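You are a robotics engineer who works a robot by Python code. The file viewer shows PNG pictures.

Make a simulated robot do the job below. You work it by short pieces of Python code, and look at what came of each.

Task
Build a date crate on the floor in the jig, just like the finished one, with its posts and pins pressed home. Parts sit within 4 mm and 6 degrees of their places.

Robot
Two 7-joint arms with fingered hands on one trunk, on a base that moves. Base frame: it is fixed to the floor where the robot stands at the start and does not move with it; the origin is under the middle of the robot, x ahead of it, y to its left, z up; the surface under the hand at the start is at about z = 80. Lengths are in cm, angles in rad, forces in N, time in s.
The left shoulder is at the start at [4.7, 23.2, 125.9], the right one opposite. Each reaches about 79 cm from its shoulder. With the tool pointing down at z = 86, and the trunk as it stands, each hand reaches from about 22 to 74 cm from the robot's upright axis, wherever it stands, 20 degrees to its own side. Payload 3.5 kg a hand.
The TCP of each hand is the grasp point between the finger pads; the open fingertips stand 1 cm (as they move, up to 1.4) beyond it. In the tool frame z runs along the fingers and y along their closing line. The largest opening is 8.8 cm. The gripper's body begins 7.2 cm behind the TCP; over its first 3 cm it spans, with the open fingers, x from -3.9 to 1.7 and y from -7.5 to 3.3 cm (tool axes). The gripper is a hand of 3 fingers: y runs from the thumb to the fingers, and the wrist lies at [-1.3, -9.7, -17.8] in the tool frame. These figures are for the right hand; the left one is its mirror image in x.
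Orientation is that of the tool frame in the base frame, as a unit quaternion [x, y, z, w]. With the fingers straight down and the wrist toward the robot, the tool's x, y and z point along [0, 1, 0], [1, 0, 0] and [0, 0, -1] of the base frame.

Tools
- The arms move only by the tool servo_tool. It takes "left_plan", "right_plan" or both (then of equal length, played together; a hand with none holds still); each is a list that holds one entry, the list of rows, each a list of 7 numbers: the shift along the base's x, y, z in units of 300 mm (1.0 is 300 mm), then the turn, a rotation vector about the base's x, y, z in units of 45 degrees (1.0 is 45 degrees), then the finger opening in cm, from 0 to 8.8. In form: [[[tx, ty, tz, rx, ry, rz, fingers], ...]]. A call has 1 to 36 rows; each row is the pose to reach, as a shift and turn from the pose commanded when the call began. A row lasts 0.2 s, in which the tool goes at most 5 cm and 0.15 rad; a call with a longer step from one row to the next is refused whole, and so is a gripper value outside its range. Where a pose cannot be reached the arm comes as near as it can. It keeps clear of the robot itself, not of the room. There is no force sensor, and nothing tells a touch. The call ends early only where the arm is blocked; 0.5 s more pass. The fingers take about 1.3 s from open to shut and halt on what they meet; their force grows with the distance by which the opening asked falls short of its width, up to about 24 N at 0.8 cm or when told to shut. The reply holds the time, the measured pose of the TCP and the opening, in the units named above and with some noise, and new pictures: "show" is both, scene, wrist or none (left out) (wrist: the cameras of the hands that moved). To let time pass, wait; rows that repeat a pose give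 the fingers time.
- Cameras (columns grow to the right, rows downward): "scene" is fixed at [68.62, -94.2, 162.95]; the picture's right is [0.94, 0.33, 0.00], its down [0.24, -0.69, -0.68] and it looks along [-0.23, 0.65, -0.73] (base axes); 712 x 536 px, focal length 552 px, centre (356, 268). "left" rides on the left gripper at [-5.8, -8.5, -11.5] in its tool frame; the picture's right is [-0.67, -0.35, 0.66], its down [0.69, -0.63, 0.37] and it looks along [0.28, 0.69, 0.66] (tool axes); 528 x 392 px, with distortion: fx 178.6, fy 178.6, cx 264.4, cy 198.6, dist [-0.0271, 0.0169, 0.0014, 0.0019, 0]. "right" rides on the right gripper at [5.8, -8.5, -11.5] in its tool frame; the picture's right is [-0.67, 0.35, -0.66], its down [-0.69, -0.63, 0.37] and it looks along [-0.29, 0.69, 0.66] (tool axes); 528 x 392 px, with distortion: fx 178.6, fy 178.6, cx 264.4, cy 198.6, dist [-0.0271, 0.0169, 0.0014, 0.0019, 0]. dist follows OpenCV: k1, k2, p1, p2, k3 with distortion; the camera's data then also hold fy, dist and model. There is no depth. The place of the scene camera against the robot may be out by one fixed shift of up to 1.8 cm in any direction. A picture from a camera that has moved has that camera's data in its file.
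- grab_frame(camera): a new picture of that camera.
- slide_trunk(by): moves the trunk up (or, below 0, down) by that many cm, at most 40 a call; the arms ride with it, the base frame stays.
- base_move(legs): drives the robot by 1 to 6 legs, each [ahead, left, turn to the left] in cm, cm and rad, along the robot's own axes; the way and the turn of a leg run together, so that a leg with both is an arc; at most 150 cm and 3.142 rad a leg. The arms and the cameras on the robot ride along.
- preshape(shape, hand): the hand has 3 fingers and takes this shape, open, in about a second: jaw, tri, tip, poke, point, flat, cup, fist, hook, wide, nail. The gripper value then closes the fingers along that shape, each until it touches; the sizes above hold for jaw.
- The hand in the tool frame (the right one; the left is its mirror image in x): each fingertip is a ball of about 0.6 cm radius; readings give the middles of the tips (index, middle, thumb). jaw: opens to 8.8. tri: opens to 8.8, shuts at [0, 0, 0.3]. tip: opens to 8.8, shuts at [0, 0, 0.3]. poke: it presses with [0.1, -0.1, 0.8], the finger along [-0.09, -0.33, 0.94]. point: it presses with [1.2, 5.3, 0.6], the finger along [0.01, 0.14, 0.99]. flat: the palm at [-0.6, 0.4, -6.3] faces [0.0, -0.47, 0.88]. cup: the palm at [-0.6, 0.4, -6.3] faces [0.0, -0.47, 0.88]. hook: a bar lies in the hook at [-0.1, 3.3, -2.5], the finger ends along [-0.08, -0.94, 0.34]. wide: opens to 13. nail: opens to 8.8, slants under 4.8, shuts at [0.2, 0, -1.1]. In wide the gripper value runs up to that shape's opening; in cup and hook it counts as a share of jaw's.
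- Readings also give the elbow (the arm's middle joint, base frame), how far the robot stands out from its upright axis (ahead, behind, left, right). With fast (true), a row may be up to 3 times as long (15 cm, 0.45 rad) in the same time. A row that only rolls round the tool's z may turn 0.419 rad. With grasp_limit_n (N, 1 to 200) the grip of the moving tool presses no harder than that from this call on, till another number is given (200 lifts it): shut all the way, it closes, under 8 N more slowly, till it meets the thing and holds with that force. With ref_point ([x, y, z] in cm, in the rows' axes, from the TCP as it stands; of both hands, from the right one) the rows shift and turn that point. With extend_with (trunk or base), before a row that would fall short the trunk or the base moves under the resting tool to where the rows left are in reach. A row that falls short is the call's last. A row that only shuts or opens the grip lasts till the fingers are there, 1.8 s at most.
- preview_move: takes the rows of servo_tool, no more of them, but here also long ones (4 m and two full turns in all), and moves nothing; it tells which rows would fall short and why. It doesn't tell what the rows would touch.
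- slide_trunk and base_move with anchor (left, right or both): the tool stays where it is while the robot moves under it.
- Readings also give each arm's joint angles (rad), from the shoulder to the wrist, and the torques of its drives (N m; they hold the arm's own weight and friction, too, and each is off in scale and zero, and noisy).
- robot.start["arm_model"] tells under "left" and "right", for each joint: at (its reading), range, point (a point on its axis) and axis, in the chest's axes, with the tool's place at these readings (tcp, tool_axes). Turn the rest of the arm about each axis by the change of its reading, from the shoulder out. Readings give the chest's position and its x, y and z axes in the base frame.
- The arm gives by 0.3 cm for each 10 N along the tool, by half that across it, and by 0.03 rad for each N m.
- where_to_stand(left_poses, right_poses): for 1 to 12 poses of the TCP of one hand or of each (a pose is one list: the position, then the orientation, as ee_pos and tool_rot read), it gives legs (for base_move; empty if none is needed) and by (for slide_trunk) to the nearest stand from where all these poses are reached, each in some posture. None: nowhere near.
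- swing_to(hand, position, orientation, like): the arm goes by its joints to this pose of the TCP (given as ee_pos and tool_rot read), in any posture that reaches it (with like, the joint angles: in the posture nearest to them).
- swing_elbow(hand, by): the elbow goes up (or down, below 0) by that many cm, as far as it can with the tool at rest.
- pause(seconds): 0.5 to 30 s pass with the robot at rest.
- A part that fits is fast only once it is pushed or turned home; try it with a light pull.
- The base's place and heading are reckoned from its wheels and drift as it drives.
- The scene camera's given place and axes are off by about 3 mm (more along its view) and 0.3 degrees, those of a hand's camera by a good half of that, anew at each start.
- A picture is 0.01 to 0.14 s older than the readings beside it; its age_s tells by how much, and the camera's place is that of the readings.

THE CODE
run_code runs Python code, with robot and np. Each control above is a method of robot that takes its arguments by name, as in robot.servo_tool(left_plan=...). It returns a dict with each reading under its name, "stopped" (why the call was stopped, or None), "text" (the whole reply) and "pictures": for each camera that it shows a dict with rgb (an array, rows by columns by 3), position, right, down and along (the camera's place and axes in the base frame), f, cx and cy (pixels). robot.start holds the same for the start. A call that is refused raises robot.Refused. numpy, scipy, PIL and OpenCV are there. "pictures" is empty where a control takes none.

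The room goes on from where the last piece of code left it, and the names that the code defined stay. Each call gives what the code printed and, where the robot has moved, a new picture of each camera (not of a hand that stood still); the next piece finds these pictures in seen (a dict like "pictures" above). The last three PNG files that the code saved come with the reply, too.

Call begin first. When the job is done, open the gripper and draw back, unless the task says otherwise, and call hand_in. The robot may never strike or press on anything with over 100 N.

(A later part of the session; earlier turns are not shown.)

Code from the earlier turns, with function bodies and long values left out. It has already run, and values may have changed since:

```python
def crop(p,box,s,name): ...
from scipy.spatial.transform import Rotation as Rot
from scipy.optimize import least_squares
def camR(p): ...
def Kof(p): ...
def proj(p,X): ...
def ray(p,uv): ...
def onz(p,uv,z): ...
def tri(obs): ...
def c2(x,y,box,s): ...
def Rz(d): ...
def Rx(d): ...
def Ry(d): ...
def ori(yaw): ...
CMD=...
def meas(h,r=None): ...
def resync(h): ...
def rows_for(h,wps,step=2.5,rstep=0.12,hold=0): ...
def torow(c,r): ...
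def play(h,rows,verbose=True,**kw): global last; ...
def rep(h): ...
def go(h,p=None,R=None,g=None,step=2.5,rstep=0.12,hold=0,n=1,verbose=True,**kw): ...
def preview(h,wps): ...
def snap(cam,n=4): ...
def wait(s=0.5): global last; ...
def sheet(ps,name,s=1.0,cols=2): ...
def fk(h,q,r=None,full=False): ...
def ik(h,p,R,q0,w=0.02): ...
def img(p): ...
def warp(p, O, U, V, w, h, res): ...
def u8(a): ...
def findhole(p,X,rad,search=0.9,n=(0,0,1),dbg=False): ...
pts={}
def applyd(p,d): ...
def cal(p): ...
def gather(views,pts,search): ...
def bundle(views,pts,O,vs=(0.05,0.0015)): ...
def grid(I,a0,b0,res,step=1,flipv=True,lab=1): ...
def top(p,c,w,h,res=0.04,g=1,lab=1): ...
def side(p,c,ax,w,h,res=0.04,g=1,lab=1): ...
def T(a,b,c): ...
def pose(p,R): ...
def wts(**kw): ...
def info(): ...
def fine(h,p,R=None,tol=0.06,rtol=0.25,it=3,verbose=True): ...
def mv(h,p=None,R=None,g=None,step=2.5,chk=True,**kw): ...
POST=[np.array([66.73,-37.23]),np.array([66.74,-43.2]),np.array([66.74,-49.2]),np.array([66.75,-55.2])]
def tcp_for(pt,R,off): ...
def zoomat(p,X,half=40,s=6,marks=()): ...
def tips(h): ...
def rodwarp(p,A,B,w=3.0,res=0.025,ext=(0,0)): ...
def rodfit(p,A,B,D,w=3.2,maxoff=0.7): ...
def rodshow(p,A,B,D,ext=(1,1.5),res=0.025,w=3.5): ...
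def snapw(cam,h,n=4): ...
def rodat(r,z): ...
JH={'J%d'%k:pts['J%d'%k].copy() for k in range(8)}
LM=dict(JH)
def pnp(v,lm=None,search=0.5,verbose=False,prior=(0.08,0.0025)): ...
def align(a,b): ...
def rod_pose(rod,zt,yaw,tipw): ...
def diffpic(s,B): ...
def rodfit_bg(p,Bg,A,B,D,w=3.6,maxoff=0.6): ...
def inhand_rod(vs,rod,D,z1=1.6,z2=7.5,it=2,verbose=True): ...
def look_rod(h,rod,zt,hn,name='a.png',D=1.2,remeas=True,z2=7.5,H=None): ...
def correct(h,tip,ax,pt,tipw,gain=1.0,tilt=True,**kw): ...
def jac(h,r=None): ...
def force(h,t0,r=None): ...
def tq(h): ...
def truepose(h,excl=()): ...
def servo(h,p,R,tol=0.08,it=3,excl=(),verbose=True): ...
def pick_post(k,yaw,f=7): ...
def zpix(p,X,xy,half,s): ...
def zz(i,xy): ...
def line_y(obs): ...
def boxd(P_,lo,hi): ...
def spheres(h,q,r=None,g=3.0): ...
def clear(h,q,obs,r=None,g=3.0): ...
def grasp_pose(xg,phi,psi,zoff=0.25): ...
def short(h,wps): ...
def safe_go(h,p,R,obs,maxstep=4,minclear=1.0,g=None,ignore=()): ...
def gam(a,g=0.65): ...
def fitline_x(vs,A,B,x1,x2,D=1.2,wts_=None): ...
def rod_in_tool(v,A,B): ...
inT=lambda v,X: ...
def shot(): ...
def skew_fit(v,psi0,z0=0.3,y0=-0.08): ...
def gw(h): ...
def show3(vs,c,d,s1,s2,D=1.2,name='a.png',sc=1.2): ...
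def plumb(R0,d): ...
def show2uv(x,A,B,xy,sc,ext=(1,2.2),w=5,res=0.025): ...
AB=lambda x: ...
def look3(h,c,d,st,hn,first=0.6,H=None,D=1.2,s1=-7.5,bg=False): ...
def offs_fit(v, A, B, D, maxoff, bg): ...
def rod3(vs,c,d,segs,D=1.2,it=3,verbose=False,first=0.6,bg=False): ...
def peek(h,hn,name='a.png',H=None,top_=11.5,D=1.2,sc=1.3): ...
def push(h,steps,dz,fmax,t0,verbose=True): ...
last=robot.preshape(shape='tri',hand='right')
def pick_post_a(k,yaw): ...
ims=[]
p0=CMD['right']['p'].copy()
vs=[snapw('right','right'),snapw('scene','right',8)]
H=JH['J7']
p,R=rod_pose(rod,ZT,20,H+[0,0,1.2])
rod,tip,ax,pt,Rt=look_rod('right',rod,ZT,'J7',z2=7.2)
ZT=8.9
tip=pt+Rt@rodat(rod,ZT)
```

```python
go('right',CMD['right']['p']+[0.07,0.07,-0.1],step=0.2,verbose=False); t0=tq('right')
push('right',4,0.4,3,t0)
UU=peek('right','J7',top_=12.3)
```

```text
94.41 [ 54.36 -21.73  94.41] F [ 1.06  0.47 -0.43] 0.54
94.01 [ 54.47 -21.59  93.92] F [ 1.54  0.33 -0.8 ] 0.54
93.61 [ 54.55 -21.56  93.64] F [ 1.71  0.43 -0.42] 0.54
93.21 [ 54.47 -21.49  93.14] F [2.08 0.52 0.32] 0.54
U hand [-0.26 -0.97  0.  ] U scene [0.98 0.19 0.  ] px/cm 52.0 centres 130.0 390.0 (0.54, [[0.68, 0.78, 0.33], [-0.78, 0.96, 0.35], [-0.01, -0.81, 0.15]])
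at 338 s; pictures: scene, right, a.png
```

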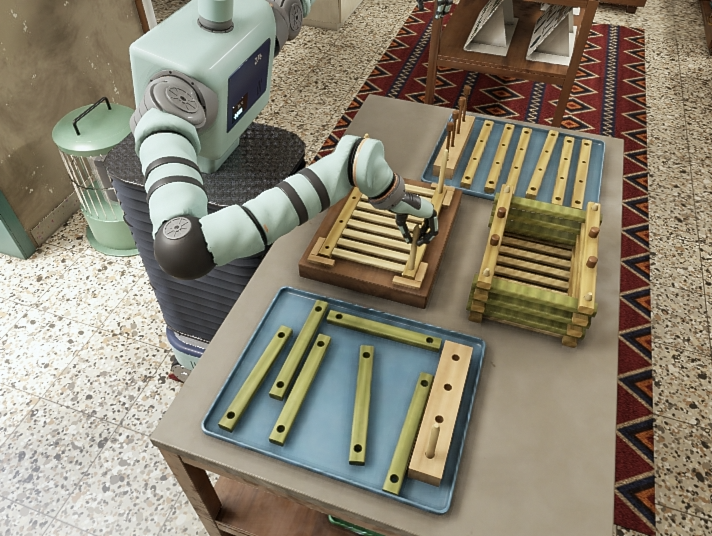

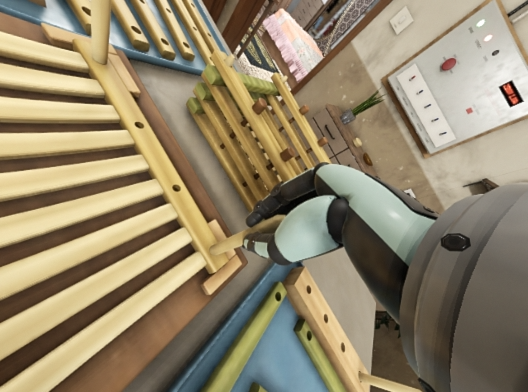

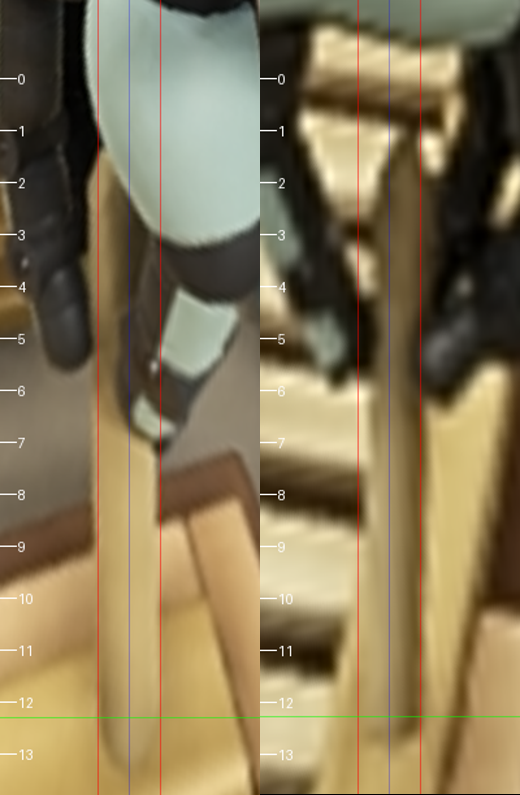

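```python
go('right',CMD['right']['p']+[-0.17,-0.12,0],step=0.2,hold=1,verbose=False)
go('right',g=0.05,grasp_limit_n=14,verbose=False); print(gw('right'))
push('right',4,0.25,10,t0)
go('right',CMD['right']['p']+[0,0,0.35],verbose=False)
go('right',g=4.0,n=3); go('right',CMD['right']['p']+[0,0,6],step=1.2); mv('right',[52,-28,104],ori(10)); wait(0.5)
UU=peek('right','J7',top_=12.3); LM.pop('J7')
```

```text
(0.49, [[0.68, 0.78, 0.33], [-0.7, 1.01, 0.31], [-0.01, -0.81, 0.15]])
92.96 [ 54.33 -21.69  93.05] F [1.82 0.81 1.9 ] 0.69
92.71 [ 54.2  -21.58  93.04] F [4.   2.23 3.79] 0.68
92.46 [ 54.22 -21.73  92.91] F [1.49 0.93 7.2 ] 0.68
92.21 [ 54.26 -21.69  92.72] F [ 4.64 -0.12  8.14] 0.7
right at [ 54.15 -21.71  92.42] err [ 0.01 -0.01 -0.14] rot err deg [0.03 0.18 0.2 ] grip 3.86 t 344.8
right at [ 54.33 -21.53  98.6 ] err [0.19 0.17 0.04] rot err deg [0.03 0.18 0.2 ] grip 3.88 t 346.2
right at [ 52.1  -27.92 103.93] err [ 0.1   0.08 -0.07] rot err deg [ 0.09 -0.07  0.23] grip 3.88 t 347.5
U hand [ 0.19 -0.98  0.  ] U scene [0.98 0.19 0.  ] px/cm 52.0 centres 130.0 390.0 (3.88, [[0.67, 2.55, 0.28], [-0.79, 2.6, 0.41], [-0.01, -2.71, 0.2]])
at 348 s; pictures: scene, right, a.png
```

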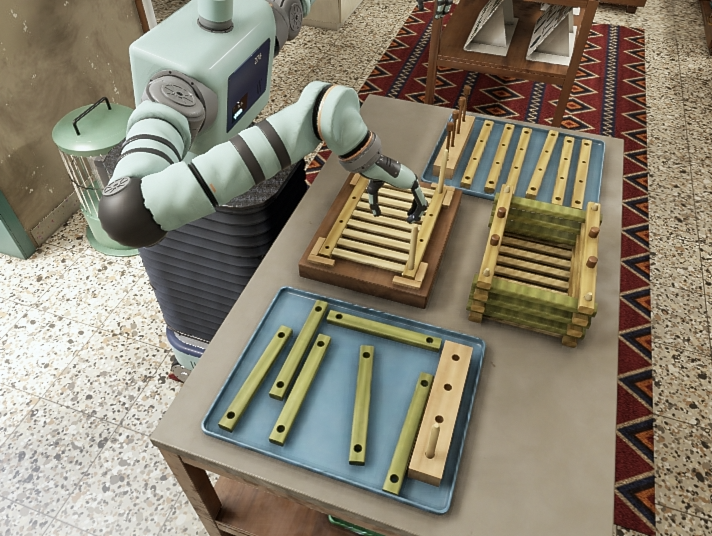

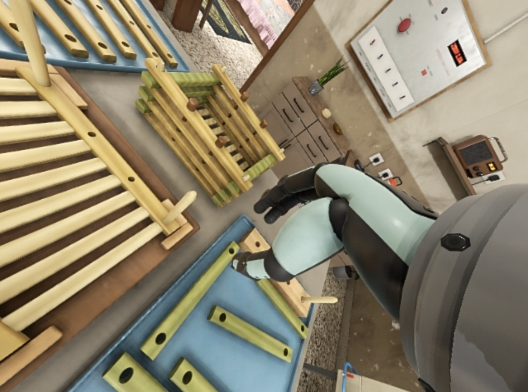

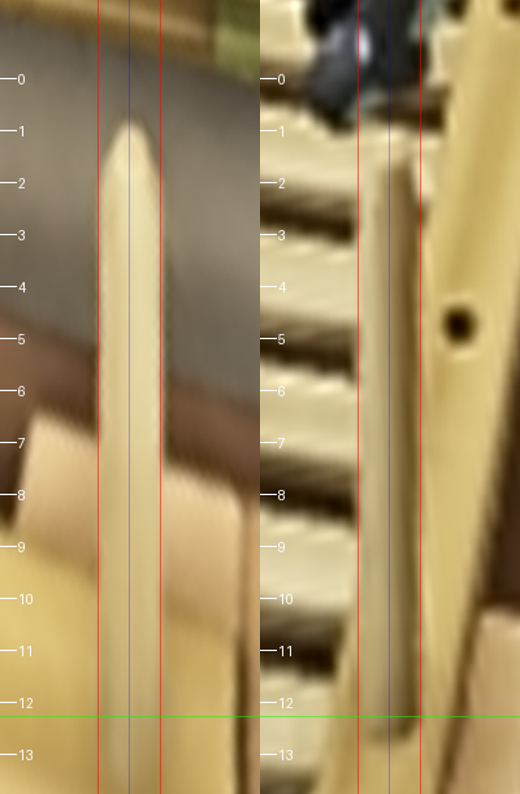

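```python
pick_post_a(3,-25); 
p0=CMD['right']['p'].copy(); go('right',p0+[0,0,4],step=0.8,verbose=False); go('right',p0+[0,0,11],step=1.5); print(gw('right'))
mv('right',[55,-47,99],ori(20))
last=robot.slide_trunk(by=9,anchor='both'); resync('left'); resync('right'); info()
vs=[snapw('right','right'),snapw('scene','right',8)]
rod=inhand_rod(vs,[0,0.05,0,0.05],1.2,z1=2.2,z2=7.2); print(gw('right')); ZT=8.9
sheet([rodshow(v,v['htcp']+v['hR']@rodat(rod,0),v['htcp']+v['hR']@rodat(rod,ZT),1.2,ext=(3.9,2)) for v in vs],'b.png',1.2,cols=2)
H=JH['J3']
for yaw in(30,45,60):
    p,R=rod_pose(rod,ZT,yaw,H+[0,0,1.2]); print(yaw,preview('right',[dict(p=p+[0,0,4],R=R),dict(p=p+[0,0,-3.5])]).split('\n')[0])
```

```text
right at [ 66.7  -55.28 104.  ] err [-0.  -0.1  0. ] rot err deg [-0.28  0.23  0.25] grip 3.65 t 350.3
right at [ 66.69 -55.33  95.24] err [-0.01 -0.15  0.14] rot err deg [-0.44  0.26  0.25] grip 3.65 t 352.2
servo err [-0.21  0.01 -0.01] [ 0.26 -0.05 -0.38]
right at [ 66.67 -55.29  89.3 ] err [ 0.1  -0.16 -0.01] rot err deg [-0.15  0.18  0.01] grip 3.65 t 354.2
servo err [0.03 0.14 0.02] [0.3  0.12 0.31]
(1.86, [[0.67, 1.49, 0.27], [-0.67, 1.43, 0.3], [0.04, -1.54, 0.23]])
(0.69, [[0.66, 1.0, 0.22], [-0.7, 0.77, 0.3], [0.08, -0.81, 0.13]])
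right at [ 66.63 -55.11 100.6 ] err [0.04 0.07 0.1 ] rot err deg [-0.    0.09  0.27] grip 0.63 t 362.8
(0.63, [[0.87, 0.92, 0.21], [-0.7, 0.77, 0.3], [0.02, -0.85, 0.2]])
right at [ 54.96 -46.93  98.99] err [-0.04  0.07 -0.01] rot err deg [-0.32 -0.06  0.04] grip 0.67 t 364.7
chest [0.28, 0.04, 118.66] pitch 6.1 [-26.1, 19.4] base [-0.05, -0.06, 0.001] out [59.3, 23.0, 60.2, 58.6]
  left [41.98, 33.95, 110.52] [0.316, 1.616, 0.117, 2.079, 2.1, -1.396, 0.501] elbow [10.04, 53.83, 120.12]
  right [54.87, -46.92, 98.83] [0.747, 1.407, -0.571, 1.382, 1.96, -1.133, 0.017] elbow [16.93, -51.75, 116.03]
right [-0.   -0.    1.23  0.53] [0.84 0.54 0.01]
scene [-0.    0.    1.2   7.96] [ 0.14 -0.99 -0.05]
rod [ 0.07  0.24  0.18 -0.18] res [-0.  0. -0.  0.]
(0.64, [[0.68, 0.89, 0.33], [-0.73, 0.68, 0.27], [0.0, -0.88, 0.15]])
30 every row is in reach
45 every row is in reach
60 every row is in reach
at 367 s; pictures: scene, right, b.png
```

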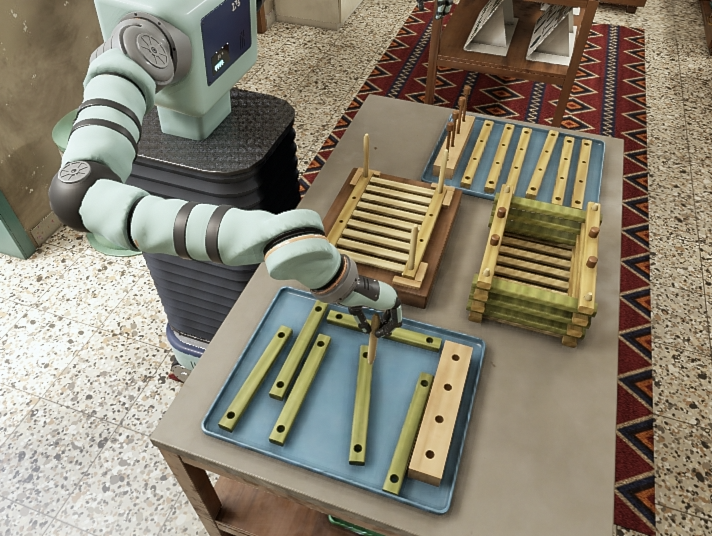

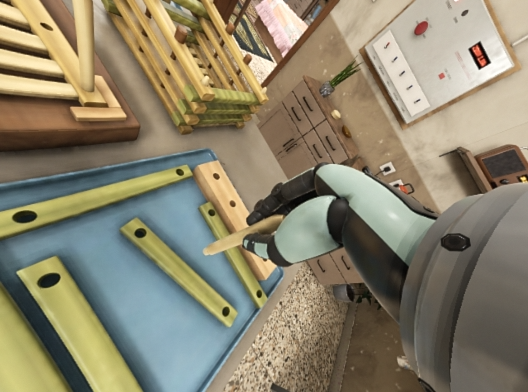

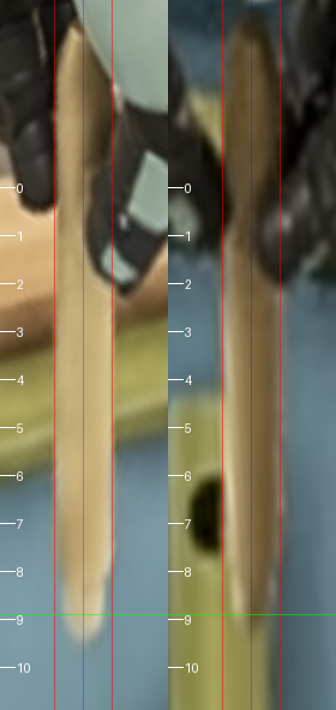

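```python
p,R=rod_pose(rod,ZT,40,H+[0,0,1.2])
mv('right',[42,-32,101],R,step=3); mv('right',p+[0,0,3],R,step=3); mv('right',p,R,step=1.5)
rod,tip,ax,pt,Rt=look_rod('right',rod,ZT,'J3',z2=7.2,name='b.png')
correct('right',tip,ax,pt,H+[0,0,0.35])
UU=peek('right','J3',top_=12.3)
```

```text
right at [ 42.15 -31.81 101.28] err [0.15 0.19 0.28] rot err deg [ 0.09  0.06 -0.05] grip 0.64 t 368.7
right at [ 37.49 -21.69  99.1 ] err [0.1  0.06 0.26] rot err deg [ 0.09  0.06 -0.05] grip 0.64 t 369.9
right at [ 37.61 -21.73  96.04] err [0.22 0.02 0.2 ] rot err deg [ 0.14  0.16 -0.05] grip 0.64 t 371.5
pnp dp [0.   0.06 0.03] rod [-0.06  0.27  0.36 -0.26] tip-hole [0.03 0.19 1.42] tilt deg [-1.88  1.2 ] tips [[0.68, 0.89, 0.33], [-0.75, 0.68, 0.28], [0.0, -0.93, 0.2]]
right at [ 37.25 -21.68  94.86] err [0.19 0.07 0.09] rot err deg [0.15 0.06 0.01] grip 0.64 t 372.4
U hand [ 0.1  -0.99  0.  ] U scene [0.92 0.39 0.  ] px/cm 52.0 centres 130.0 390.0 (0.64, [[0.68, 0.89, 0.33], [-0.75, 0.68, 0.28], [0.0, -0.93, 0.2]])
at 372 s; pictures: scene, right, b.png, a.png
```

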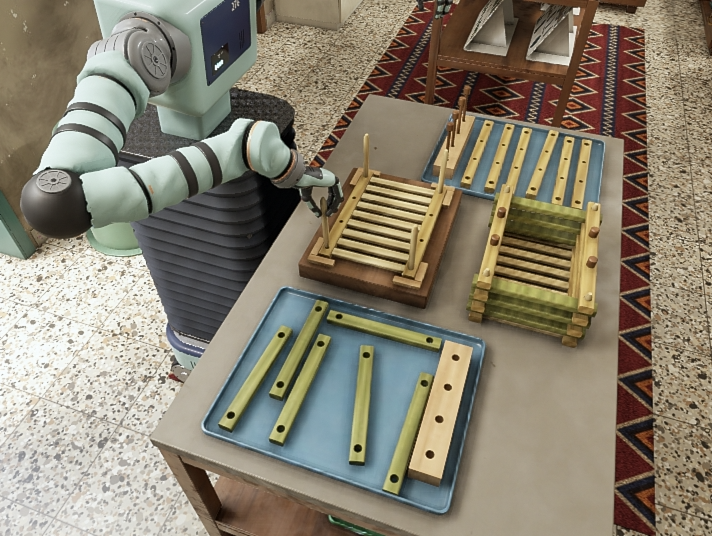

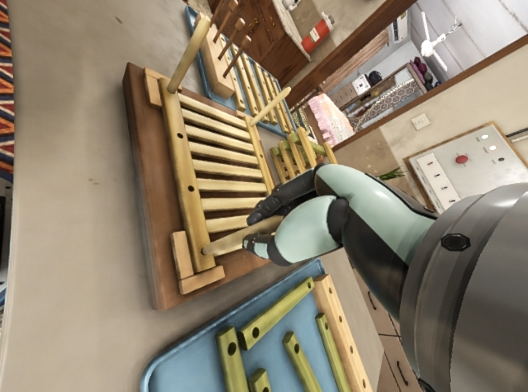

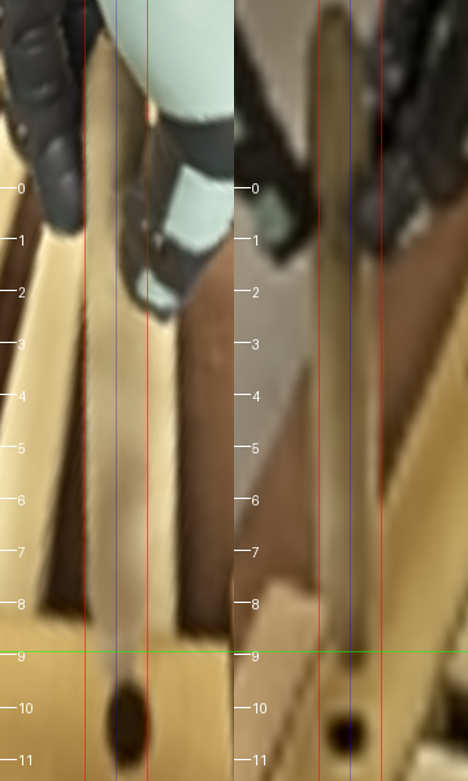

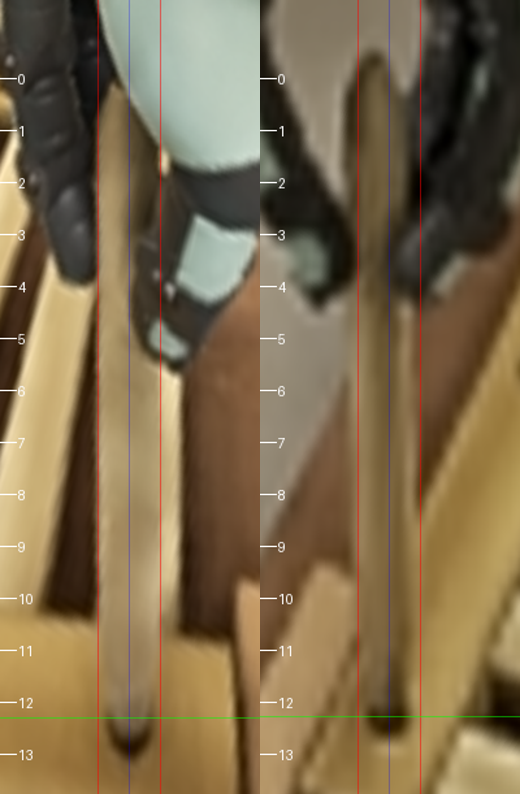

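```python
go('right',CMD['right']['p']+[0.04,0,-0.1],step=0.2,verbose=False); t0=tq('right')
push('right',4,0.4,3,t0)
UU=peek('right','J3',top_=12.3)
```

```text
94.27 [ 37.2  -21.71  94.37] F [ 0.34  0.38 -1.17] 0.64
93.87 [ 37.28 -21.67  94.05] F [ 0.35  0.02 -0.36] 0.64
93.47 [ 37.08 -21.74  93.62] F [ 1.35  1.22 -1.55] 0.64
93.07 [ 37.22 -21.84  93.31] F [1.67 0.89 0.26] 0.65
U hand [ 0.11 -0.99 -0.  ] U scene [0.92 0.39 0.  ] px/cm 52.0 centres 130.0 390.0 (0.65, [[0.68, 0.89, 0.33], [-0.75, 0.68, 0.28], [0.0, -0.93, 0.2]])
at 376 s; pictures: scene, right, a.png
```

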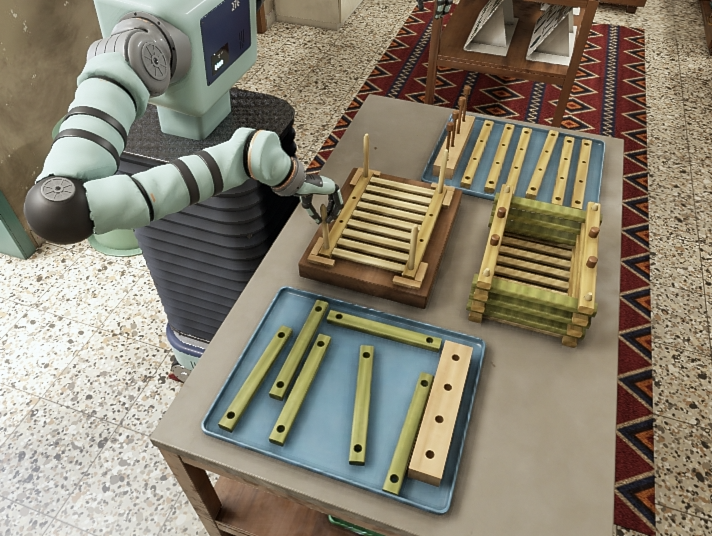

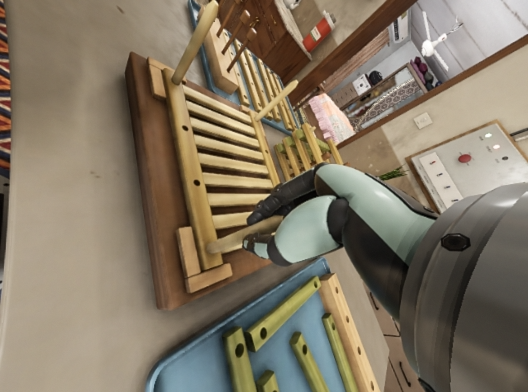

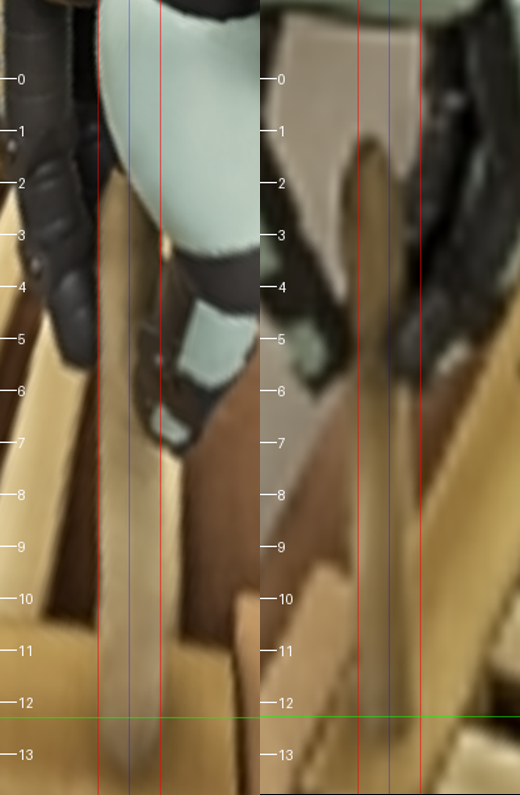

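```python
def railz(names=('J1','J2','J5','J6')):
    s=snap('scene',6); sc=cal(s); out={}
    for n in names:
        d=findhole(sc,JH[n]+[0,0,0.2],0.42,search=0.9)
        if d:
            r_=ray(sc,d['uv']); o=sc['position']; t=((JH[n][:2]-o[:2])@r_[:2])/(r_[:2]@r_[:2]); out[n]=round(float(o[2]+t*r_[2]-JH[n][2]),2)
    return out
def pulltest(h,t0,up=0.55):
    # back to no load, then up a little, then down again
    for k in range(8):
        if force(h,t0)[2]<1.5: break
        go(h,CMD[h]['p']+[0,0,0.2],step=0.2,verbose=False)
    a=railz(); z0=meas(h)[0][2]
    go(h,CMD[h]['p']+[0,0,up],step=0.2,hold=1,verbose=False); b=railz(); print('hand rose',round(meas(h)[0][2]-z0,2),'rail before',a,'after',b,'F',force(h,t0))
    push(h,6,0.25,6,t0,verbose=False); go(h,CMD[h]['p']+[0,0,0.25],verbose=False); print('rail now',railz())
go('right',CMD['right']['p']+[0.22,0.02,0],step=0.2,hold=1,verbose=False)
go('right',g=0.05,grasp_limit_n=16,verbose=False); print(gw('right'))
push('right',4,0.25,10,t0)
pulltest('right',t0)
go('right',g=4.0,n=3); go('right',CMD['right']['p']+[0,0,7],step=1.2); wait(0.5)
UU=peek('right','J3',top_=12.3); LM.pop('J3')
```

```text
(0.58, [[0.68, 0.89, 0.33], [-0.84, 0.71, 0.33], [0.01, -0.69, 0.21]])
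92.82 [ 37.42 -21.71  93.3 ] F [4.43 0.73 0.93] 0.42
92.57 [ 37.41 -21.84  93.23] F [-0.36 -1.45  7.18] 0.45
92.32 [ 37.27 -21.94  92.83] F [-0.33 -3.42  7.41] 0.29
92.07 [ 37.41 -21.73  92.93] F [ 1.   -3.85  8.82] 0.29
hand rose 0.36 rail before {'J1': 0.01, 'J2': 0.05, 'J5': 0.05, 'J6': 0.06} after {'J1': 0.15, 'J2': 0.26, 'J5': 0.15, 'J6': 0.27} F [ 1.19  0.04 -3.74]
rail now {'J1': 0.02, 'J2': 0.05, 'J5': 0.04, 'J6': 0.06}
right at [ 37.49 -21.77  91.89] err [ 0.17 -0.04  0.12] rot err deg [ 0.21  0.17 -0.09] grip 3.74 t 388.9
right at [ 37.29 -21.84  98.92] err [-0.03 -0.11  0.15] rot err deg [0.09 0.21 0.11] grip 3.77 t 390.5
U hand [ 0.1 -1.   0. ] U scene [0.92 0.39 0.  ] px/cm 52.0 centres 130.0 390.0 (3.77, [[0.69, 2.65, 0.47], [-0.69, 2.64, 0.28], [0.0, -2.63, 0.31]])
at 391 s; pictures: scene, right, a.png
```

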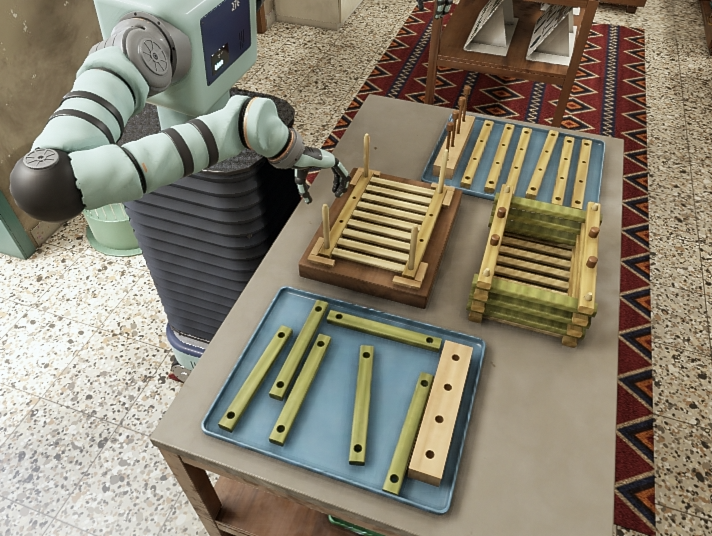

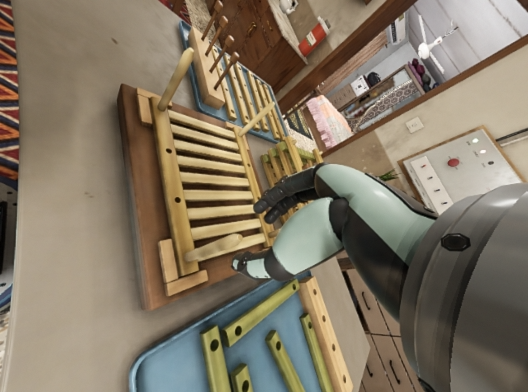

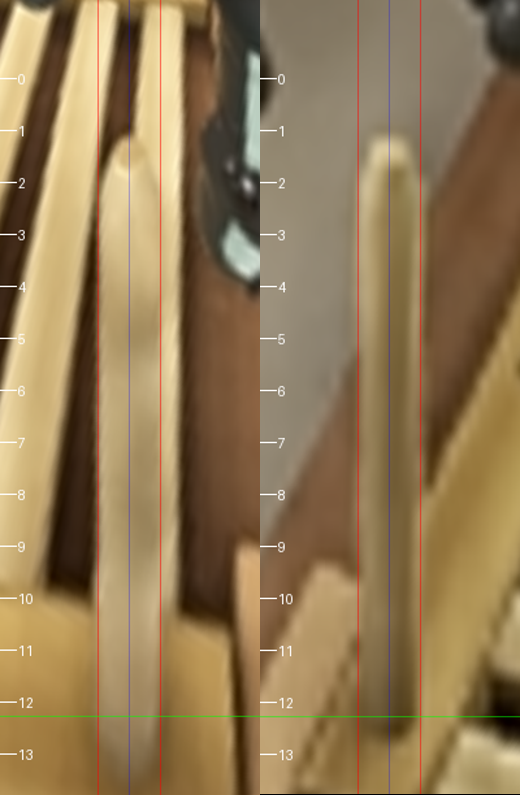

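```python
def retest(hn,yaw,h='right'):
    H=JH[hn]; R=ori(yaw); tgt=tcp_for([H[0],H[1],93.2],R,[0,0.05,0.3]); resync(h)
    mv(h,[*CMD[h]['p'][:2],101],step=2,verbose=False); mv(h,[tgt[0],tgt[1],101],R,g=3.8,step=3,verbose=False); servo(h,[tgt[0],tgt[1],100],R,tol=0.15,it=1)
    go(h,CMD[h]['p']+[0,0,tgt[2]-100],step=1.3,hold=1,verbose=False); servo(h,tgt,R,tol=0.12,it=2)
    go(h,g=1.8,n=3,verbose=False); t0=tq(h); go(h,g=0.15,grasp_limit_n=16,verbose=False); print(gw(h))
    push(h,4,0.25,10,t0); pulltest(h,t0)
    go(h,g=4.0,n=3,verbose=False); go(h,CMD[h]['p']+[0,0,8],step=1.3)
retest('J7',20); retest('J0',45)
mv('right',[44,-10,108],ori(20)); wait(0.5)
v=snap('right',6); s=snap('scene',12)
sheet([rodshow(s,JH[n]+[0,0,10.75],JH[n],1.2,ext=(1.5,1.2),w=3.5) for n in('J0','J3','J4','J7')]+[rodshow(s,np.array([x,y,92.55]),np.array([x,y,81.8]),1.2,ext=(1.5,1.2),w=3.5) for x,y in[(68.15,0.2),(68.15,-23.75),(85.15,-23.75)]],'a.png',1.3,cols=7)
```

```text
servo err [-0.11 -0.25  0.15] [-0.16 -0.02  0.08]
servo err [ 0.04 -0.    0.12] [ 0.38 -0.07 -0.04]
(0.4, [[0.73, 0.62, 0.29], [-0.72, 0.81, 0.37], [-0.01, -0.93, 0.27]])
93.35 [ 54.52 -21.48  93.61] F [-0.02 -0.45  3.28] 0.24
93.1 [ 54.48 -21.47  93.58] F [ 3.15 -0.38  6.56] 0.24
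92.85 [ 54.46 -21.55  93.39] F [-1.43 -0.86 10.67] 0.21
hand rose 0.68 rail before {'J1': 0.02, 'J2': 0.05} after {'J1': 0.07, 'J2': 0.22} F [-2.82  0.42  0.06]
rail now {'J1': 0.0, 'J2': 0.02}
right at [ 54.32 -21.72 101.59] err [-0.09 -0.03  0.09] rot err deg [-0.07 -0.05  0.04] grip 3.98 t 412.4
servo err [ 0.12 -0.21  0.3 ] [-0.17 -0.32 -0.15]
servo err [-0.05  0.15 -0.1 ] [-0.05  0.09  0.08]
(0.65, [[0.64, 0.22, 0.19], [-0.87, 1.02, 0.31], [0.09, -0.8, 0.16]])
93.18 [37.12  2.65 93.32] F [-1.61  0.44  3.29] 0.53
92.93 [37.24  2.7  93.25] F [-1.72 -0.63  8.42] 0.49
92.68 [37.31  2.79 93.02] F [-1.81  0.85  7.65] 0.49
92.43 [37.03  2.75 92.63] F [-2.96  1.58  7.93] 0.56
hand rose 0.57 rail before {'J1': -0.05, 'J2': -0.05, 'J5': -0.09, 'J6': -0.04} after {'J1': 0.36, 'J2': 0.33, 'J5': -0.03, 'J6': -0.05} F [ 0.32  3.03 -2.21]
rail now {'J1': -0.12, 'J2': -0.12, 'J5': -0.12, 'J6': -0.11}
right at [ 37.23   2.53 100.47] err [0.07 0.09 0.14] rot err deg [-0.16 -0.05  0.14] grip 3.62 t 437.3
right at [ 44.24  -9.96 108.03] err [0.24 0.04 0.03] rot err deg [-0.16 -0.03  0.11] grip 3.62 t 439.1
at 440 s; pictures: scene, right, a.png
```

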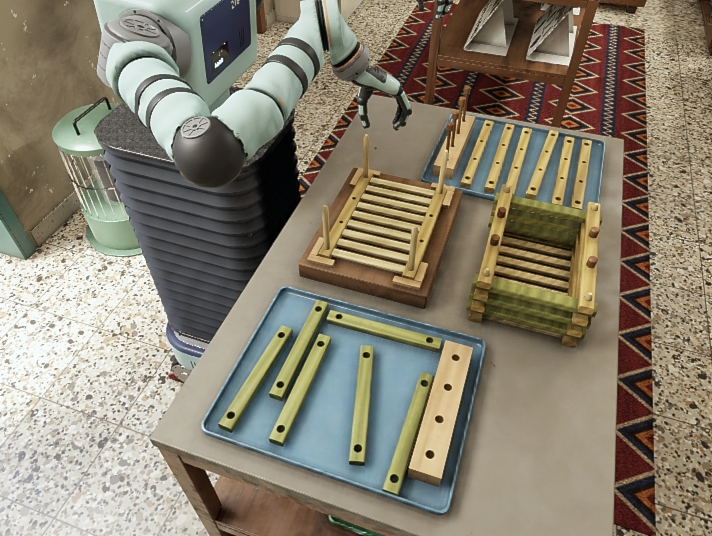

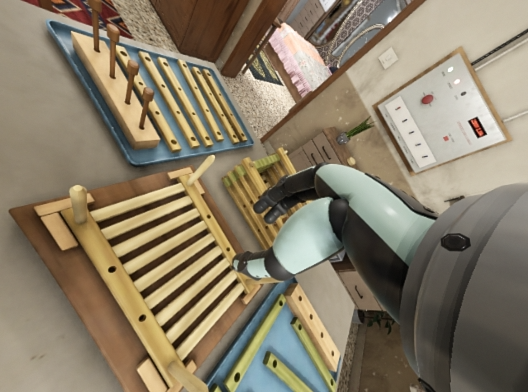

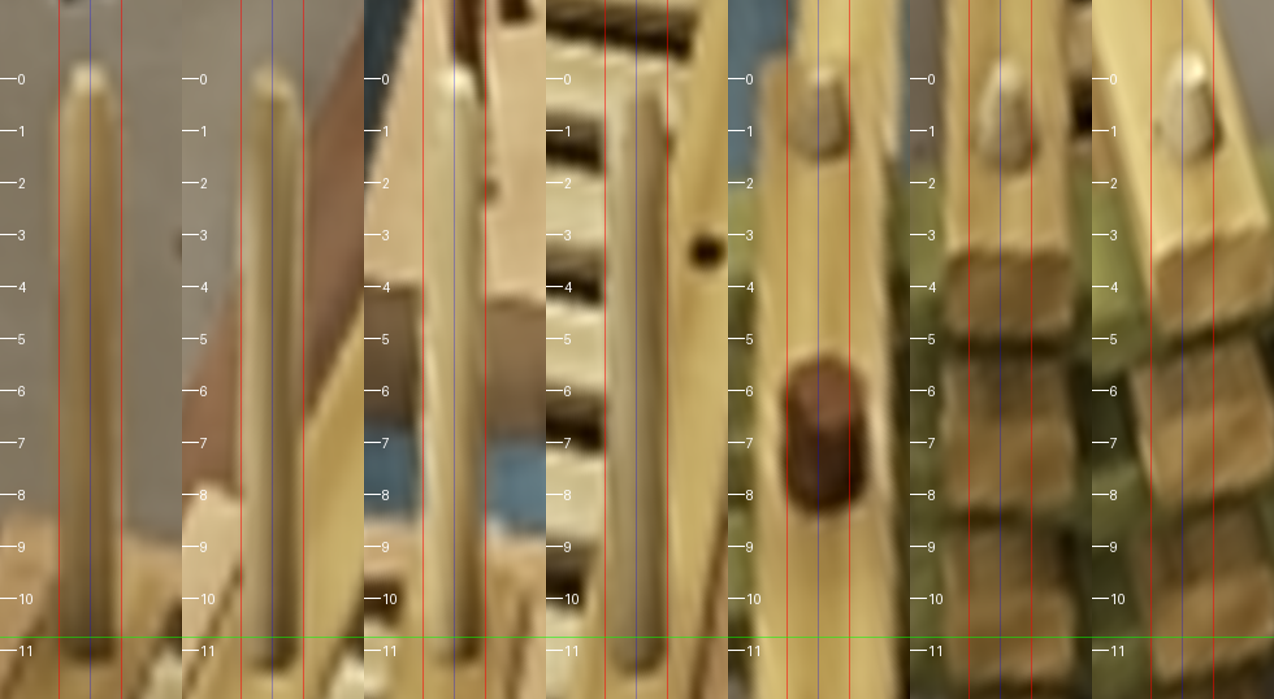

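```python
J_loc={'J0':(-8.5,12),'J1':(-8.5,4),'J2':(-8.5,-4),'J3':(-8.5,-12),'J4':(8.5,12),'J5':(8.5,4),'J6':(8.5,-4),'J7':(8.5,-12)}
FL=np.array([46.0,-9.6,0.0]); ZR=85.75
def floorpt(xy,z=ZR,F=None):
    F=FL if F is None else F; c,s_=np.cos(F[2]),np.sin(F[2]); return np.array([F[0]+c*xy[0]-s_*xy[1],F[1]+s_*xy[0]+c*xy[1],z])
def update_floor(vs,names=('J1','J2','J5','J6')):
    global FL
    ob=[]
    for v in vs:
        q=cal(v) if v['cam']=='scene' else pnp(v,{k:x for k,x in LM.items() if k[0]!='J'})[2]
        for n in names:
            d=findhole(cal(v),JH[n],0.42,search=0.6)
            if d: ob.append((n,onz(q,d['uv'],ZR)))
    s_=least_squares(lambda F:np.concatenate([floorpt(J_loc[n],F=F)[:2]-X[:2] for n,X in ob]),FL); FL=s_.x
    for n in JH:
        JH[n]=floorpt(J_loc[n])
        if n in LM: LM[n]=JH[n].copy()
    print('floor',FL[:2],round(np.degrees(FL[2]),2),'n',len(ob),'res',np.abs(s_.fun).max().round(2))
update_floor([v,s])
OBS={'table':([24.4,-66,76],[94,46,80.6]),'sample':([66,-25.8,80],[87.2,2.2,93]),'jig':([32.5,-26,80],[59.5,7,85.8]),'pins':([53,16,80],[55.6,36.6,92.5]),'pinblock':([51.6,13.5,80],[57,39,83.7]),'postblock':([64.3,-58.3,80],[69.3,-34,83.8])}
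for n in('J0','J3','J4','J7'): OBS[n]=(JH[n]-[.6,.6,0],JH[n]+[.6,.6,10.8])
SL={}
for k in range(6):
    SL['G%d'%k]=(pts['G%da'%k].copy(),pts['G%db'%k].copy()); SL['Y%d'%k]=(pts['Y%da'%k].copy(),pts['Y%dd'%k].copy())
def slat_grasp(n,yaw0=0,along=0,dz=0.0):
    a,b=SL[n]; u=(b-a); u[2]=0; u/=np.linalg.norm(u); yaw=np.degrees(np.arctan2(u[1],u[0]))-90; yaw=(yaw-yaw0+90)%180-90+yaw0
    R=ori(yaw); c=(a+b)/2+u*along; c[2]=(a[2]+b[2])/2-0.8+dz
    return tcp_for(c,R,[0,0,0.28]),R,yaw
def qclear(h,p,R,g=3,ign=('table','jig')):
    q,e,m=ik(h,np.array(p,float),R,np.array(last[h+'_joint angles']),w=0.0005)
    return round(e,1),round(m,2),[c for c in clear(h,q,{k:x for k,x in OBS.items()},g=g) if not(c[1] in('thumb','fing','thenar') and c[2] in ign)][:3]
for n,y0 in[('G4',0),('G3',90),('G0',0),('G5',0)]:
    p,R,yaw=slat_grasp(n,y0); print(n,p,round(yaw),preview('right',[dict(p=p+[0,0,20],R=R),dict(p=p)]).split('\n')[0][:150],qclear('right',p,R))
for y in(12,-12):
    p=floorpt((0,y),86.85); print(preview('right',[dict(p=p+[0,0,14],R=ori(90)),dict(p=p)]).split('\n')[0][:150],qclear('right',p,ori(90)))
```

```text
floor [46.08 -9.72] -0.0 n 8 res 0.05
G4 [ 54.1  -48.86  81.61] 14 every row is in reach (np.float64(0.0), np.float64(1.09), [(5.1, 'fing', 'postblock')])
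G3 [ 53.15 -34.14  81.62] 91 every row is in reach (np.float64(0.0), np.float64(0.75), [])
G0 [ 35.85 -50.04  81.61] -4 every row is in reach (np.float64(0.0), np.float64(0.65), [(5.7, 'body', 'table')])
G5 [ 62.83 -51.24  81.62] -1 every row is in reach (np.float64(0.0), np.float64(0.3), [(-1.6, 'fing', 'postblock'), (2.6, 'body', 'postblock')])
every row is in reach (np.float64(0.0), np.float64(0.87), [(2.3, 'forearm', 'J3'), (3.9, 'body', 'J4')])
every row is in reach (np.float64(0.0), np.float64(0.78), [(3.9, 'body', 'J7')])
at 440 s; pictures: scene
```

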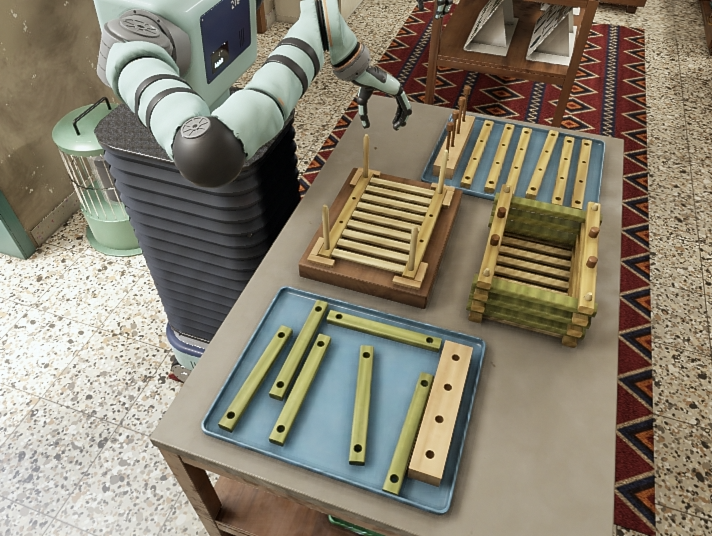

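```python
def clear(h,q,obs,r=None,g=3.0,nmax=4,skip=()):
    out=[]
    for n,c,rad in spheres(h,q,r,g):
        for k,(lo,hi) in obs.items():
            if (n,k) in skip: continue
            out.append((round(float(boxd(c,lo,hi)[0]-rad),1),n,k))
    out.sort(); seen_=set(); res=[]
    for o in out:
        if o[1:] not in seen_: seen_.add(o[1:]); res.append(o)
    return res[:nmax]
SKIP={(a,b) for a in('thumb','fing','thenar') for b in('table','jig')}
def nowclear(h): return clear(h,last[h+'_joint angles'],OBS,g=CMD[h]['g'],nmax=3,skip=SKIP)
def qclear(h,p,R,g=3):
    q,e,m=ik(h,np.array(p,float),R,np.array(last[h+'_joint angles']),w=0.0005)
    return round(float(e),1),round(float(m),2),clear(h,q,OBS,g=g,nmax=3,skip=SKIP)
def holes_of(n): return [k for k in list(LM) if k.startswith(n)]
def slat_down(h,n,yaw0,g=4.0,zt=101,along=0,dz=0.0,yoff=0):
    p,R,yaw=slat_grasp(n,yaw0,along,dz); p=p+R[:,1]*yoff; resync(h)
    mv(h,[p[0],p[1],zt],R,g=g,step=3.5,verbose=False); mv(h,p+[0,0,3],R,step=2.5,verbose=False); servo(h,p+[0,0,3],R,tol=0.15,it=1)
    go(h,CMD[h]['p']+[0,0,-3],step=0.8,hold=1,verbose=False); pt,Rt=servo(h,p,R,tol=0.12,it=2); print(nowclear(h)); return pt,Rt
def slat_close(h,n,pt,Rt,f=14,g=1.6):
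    global HELD
    a,b=SL[n]; HELD=dict(n=n,a=Rt.T@(a-pt),b=Rt.T@(b-pt))
    go(h,g=2.9,n=2,grasp_limit_n=f,verbose=False); go(h,g=g,verbose=False); print(gw(h))
    for k in holes_of(n): LM.pop(k)
def held_holes(Hd):
    a,b=Hd['a'],Hd['b']
    return [(a,0.62),(b,0.62)]+([(a+(b-a)/3,0.42),(a+(b-a)*2/3,0.42)] if Hd['n'][0]=='Y' else [])
def measure_held(h,vs=None,search=0.9,verbose=True,ns=6):
    global HELD
    if vs is None:
        v=snapw(h,h); s=snapw('scene',h,ns); pt,Rt,q=pnp(v); s['htcp'],s['hR']=pt,Rt; vs=[v,s]
    else: pt,Rt=vs[-1]['htcp'],vs[-1]['hR']
    Hs=held_holes(HELD); ob=[]
    for x in vs:
        xc=cal(x)
        for i,(P_,r_) in enumerate(Hs):
            d=findhole(xc,x['htcp']+x['hR']@P_,r_,search=search)
            if d: ob.append((x,xc,i,d['uv']))
    c0=(HELD['a']+HELD['b'])/2
    def T(u,P_): return c0+u[:3]+Rot.from_rotvec(u[3:]).as_matrix()@(P_-c0)
    def f(u):
        r=[(proj(xc,x['htcp']+x['hR']@T(u,Hs[i][0]))-uv)/(0.3 if x['cam']=='scene' else 0.35) for x,xc,i,uv in ob]
        return np.concatenate(r+[u[:3]/[0.3,0.15,0.2],u[3:]/np.radians([2,2,1.5])])
    u=least_squares(f,np.zeros(6)).x; HELD=dict(n=HELD['n'],a=T(u,HELD['a']),b=T(u,HELD['b']))
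    if verbose: print('seen',[(x['cam'],i) for x,_,i,_ in ob],'res',np.abs(f(u)[:2*len(ob)]*0.3).max().round(2) if ob else None,'a',HELD['a'],'b',HELD['b'],gw(h)[0])
    return pt,Rt,vs
pt,Rt=slat_down('right','G4',0)
slat_close('right','G4',pt,Rt); print(HELD)
go('right',CMD['right']['p']+[0,0,3],step=0.8,verbose=False); go('right',CMD['right']['p']+[0,0,7],step=2)
pt,Rt,vs=measure_held('right')
```

```text
servo err [-0.04 -0.05 -0.09] [ 0.04  0.13 -0.12]
servo err [ 0.14  0.01 -0.26] [ 0.07  0.1  -0.  ]
[(4.7, 'fing', 'postblock'), (5.4, 'body', 'table'), (8.0, 'body', 'postblock')]
(2.06, [[0.73, 1.62, 0.31], [-0.68, 1.71, 0.18], [-0.05, -1.52, 0.22]])
{'n': 'G4', 'a': array([ 8.52, -0.14, -0.76]), 'b': array([-8.46, -0.14, -0.8 ])}
right at [ 54.24 -48.98  91.44] err [-0.05  0.03 -0.18] rot err deg [ 0.16  0.09 -0.22] grip 1.95 t 452.0
seen [('right', 0), ('right', 1), ('scene', 0), ('scene', 1)] res 0.55 a [ 8.46 -0.27 -0.55] b [-8.52  0.25 -0.69] 1.95
at 452 s; pictures: scene, right
```

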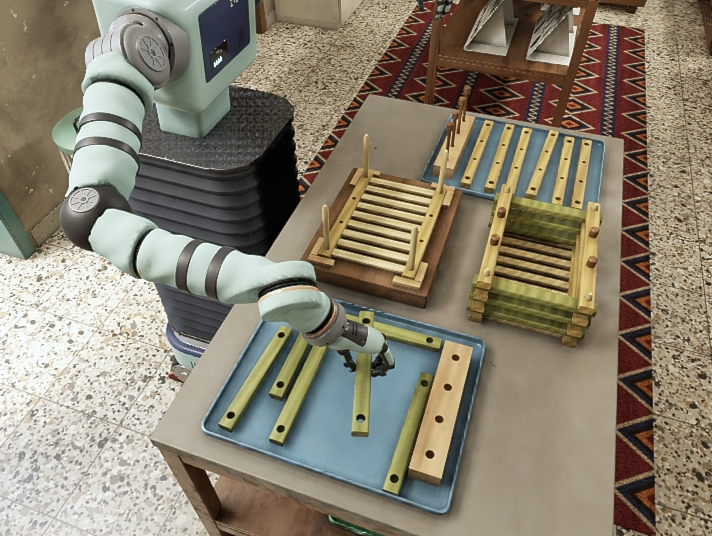

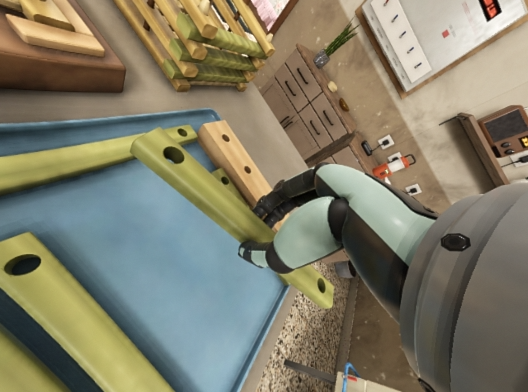

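```python
def place_pose(Pa,Pb,yaw,ztop):
    R=ori(yaw); a,b=HELD['a'],HELD['b']
    if (R@(b-a))@(Pb-Pa)<0: Pa,Pb=Pb,Pa
    R=align(R@(b-a),(Pb-Pa)*[1,1,0])@R; c=(Pa+Pb)/2; c[2]=ztop
    return c-R@((a+b)/2),R,Pa,Pb
def align_over(h,n1,n2,yaw,ztop,it=3,tol=0.09,remeas=True):
    for k in range(it):
        if remeas and k==0: pt,Rt,vs=measure_held(h,search=0.6)
        else: pt,Rt,_=truepose(h)
        p,R,Pa,Pb=place_pose(JH[n1],JH[n2],yaw,ztop); ea=pt+Rt@HELD['a']-[*Pa[:2],ztop]; eb=pt+Rt@HELD['b']-[*Pb[:2],ztop]
        print('  ea',ea,'eb',eb)
        if max(np.abs(ea[:2]).max(),np.abs(eb[:2]).max())<tol and abs(ea[2]-eb[2])<0.25: break
        if k<it-1 : go(h,CMD[h]['p']+(p-pt)*(1 if k==0 else 0.8),R@Rt.T@CMD[h]['R'],step=0.5,hold=1,verbose=False)
    return pt,Rt
def view_ends(h,n1,n2,name='a.png',zc=96.5):
    v=snap(h,4); s=snap('scene',8); ims=[]
    for x in(v,s):
        for n in(n1,n2): ims.append(rodshow(x,JH[n]*[1,1,0]+[0,0,zc+3],JH[n]*[1,1,0]+[0,0,zc-3],1.2,ext=(1,1),w=7))
    sheet(ims,name,1.15,cols=4)
p,R,Pa,Pb=place_pose(JH['J0'],JH['J4'],90,98.8); resync('right')
mv('right',[50,-40,103],ori(60),step=3.5,verbose=False); mv('right',[p[0],-20,103],R,step=3.5,verbose=False); mv('right',p+[0,0,3],R,step=3.5,verbose=False); mv('right',p,R,step=1.2); info(); print(nowclear('right'))
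pt,Rt=align_over('right','J0','J4',90,98.7,it=4)
view_ends('right','J0','J4')
```

```text
right at [46.08  2.3  98.17] err [ 0.03  0.   -0.01] rot err deg [-0.23  0.1   0.17] grip 2.01 t 459.3
chest [0.37, 0.18, 119.04] pitch 5.9 [-26.1, 19.4] base [-0.05, -0.06, 0.001] out [52.6, 23.0, 60.4, 38.7]
  left [41.96, 34.19, 110.54] [0.314, 1.613, 0.113, 2.08, 2.093, -1.395, 0.501] elbow [9.69, 53.91, 120.59]
  right [46.08, 2.3, 98.17] [1.183, 0.562, -0.864, 1.648, 1.881, -1.478, 0.04] elbow [33.15, -31.87, 109.19]
[(7.3, 'fing', 'J0'), (7.3, 'fing', 'J4'), (7.4, 'thumb', 'J0')]
seen [('right', 0), ('right', 1), ('scene', 1)] res 0.18 a [ 8.48 -0.16 -0.64] b [-8.49  0.52 -0.5 ] 2.01
  ea [-0.    0.05  0.29] eb [-0.03  0.25 -0.01]
  ea [-0.05  0.1   0.14] eb [-0.07  0.06  0.09]
  ea [-0.06  0.12 -0.15] eb [-0.08  0.04 -0.09]
  ea [ 0.17 -0.15 -0.13] eb [ 0.15 -0.06 -0.05]
at 461 s; pictures: scene, right, a.png
```

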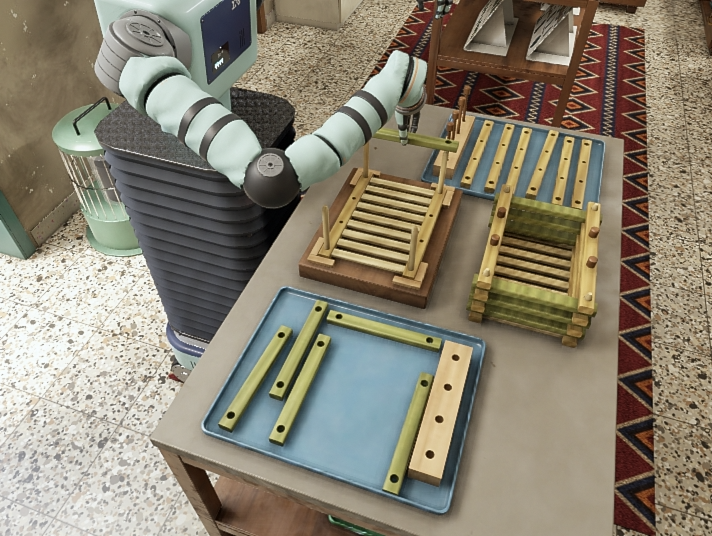

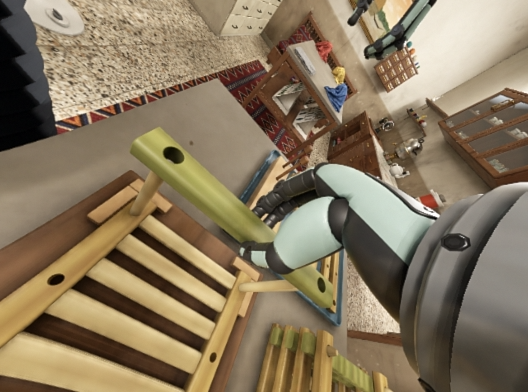

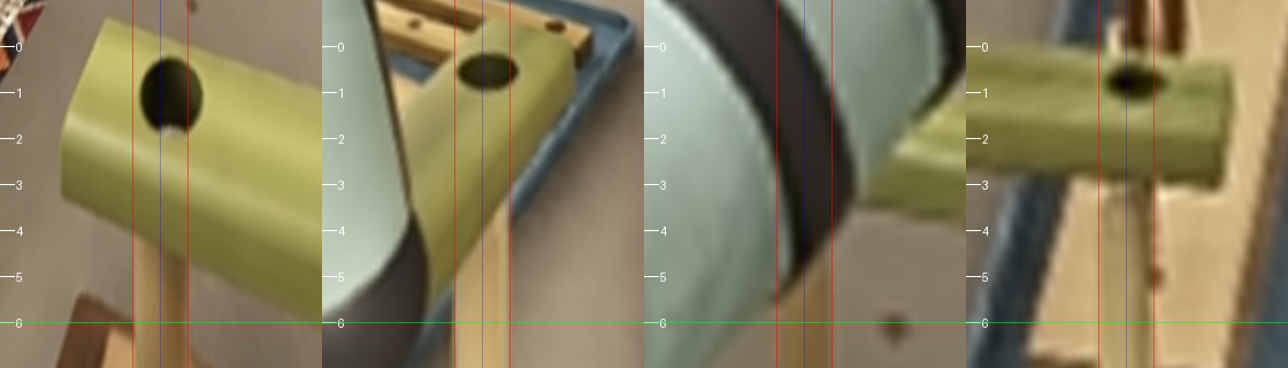

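```python
def lower(h,ztop_goal,t0,fmax=5,stepz=0.7,verbose=True,until=None):
    while True:
        pt,Rt=meas(h); zt=(pt+Rt@((HELD['a']+HELD['b'])/2))[2]; rem=zt-ztop_goal
        if until is not None and zt<until: return 'until'
        if rem<-0.5: return 'past'
        dz=min(stepz,max(rem,0.25))
        go(h,CMD[h]['p']+[0,0,-dz],step=0.4,verbose=False); F=force(h,t0); pt,Rt=meas(h); zt=(pt+Rt@((HELD['a']+HELD['b'])/2))[2]
        if verbose: print('  top',round(zt,2),'xy',pt[:2],'F',F)
        if F[2]>fmax or last['stopped']: return 'contact'
go('right',CMD['right']['p']+[-0.08,0.04,-0.3],step=0.3,verbose=False); t0=tq('right')
print(lower('right',87.35,t0,fmax=4,stepz=0.5,until=95.6))
view_ends('right','J0','J4')
```

```text
top 97.86 xy [46.18  2.27] F [-0.54  0.17 -0.17]
  top 97.42 xy [46.15  2.13] F [-0.08 -0.02  0.19]
  top 96.94 xy [46.07  2.01] F [-1.04 -0.86  1.3 ]
  top 96.24 xy [46.16  2.21] F [-1.56 -1.09  1.11]
  top 95.79 xy [46.15  2.13] F [-2.12 -0.22  1.65]
  top 95.51 xy [46.19  2.09] F [-2.18 -0.63  1.44]
until
at 466 s; pictures: scene, right, a.png
```

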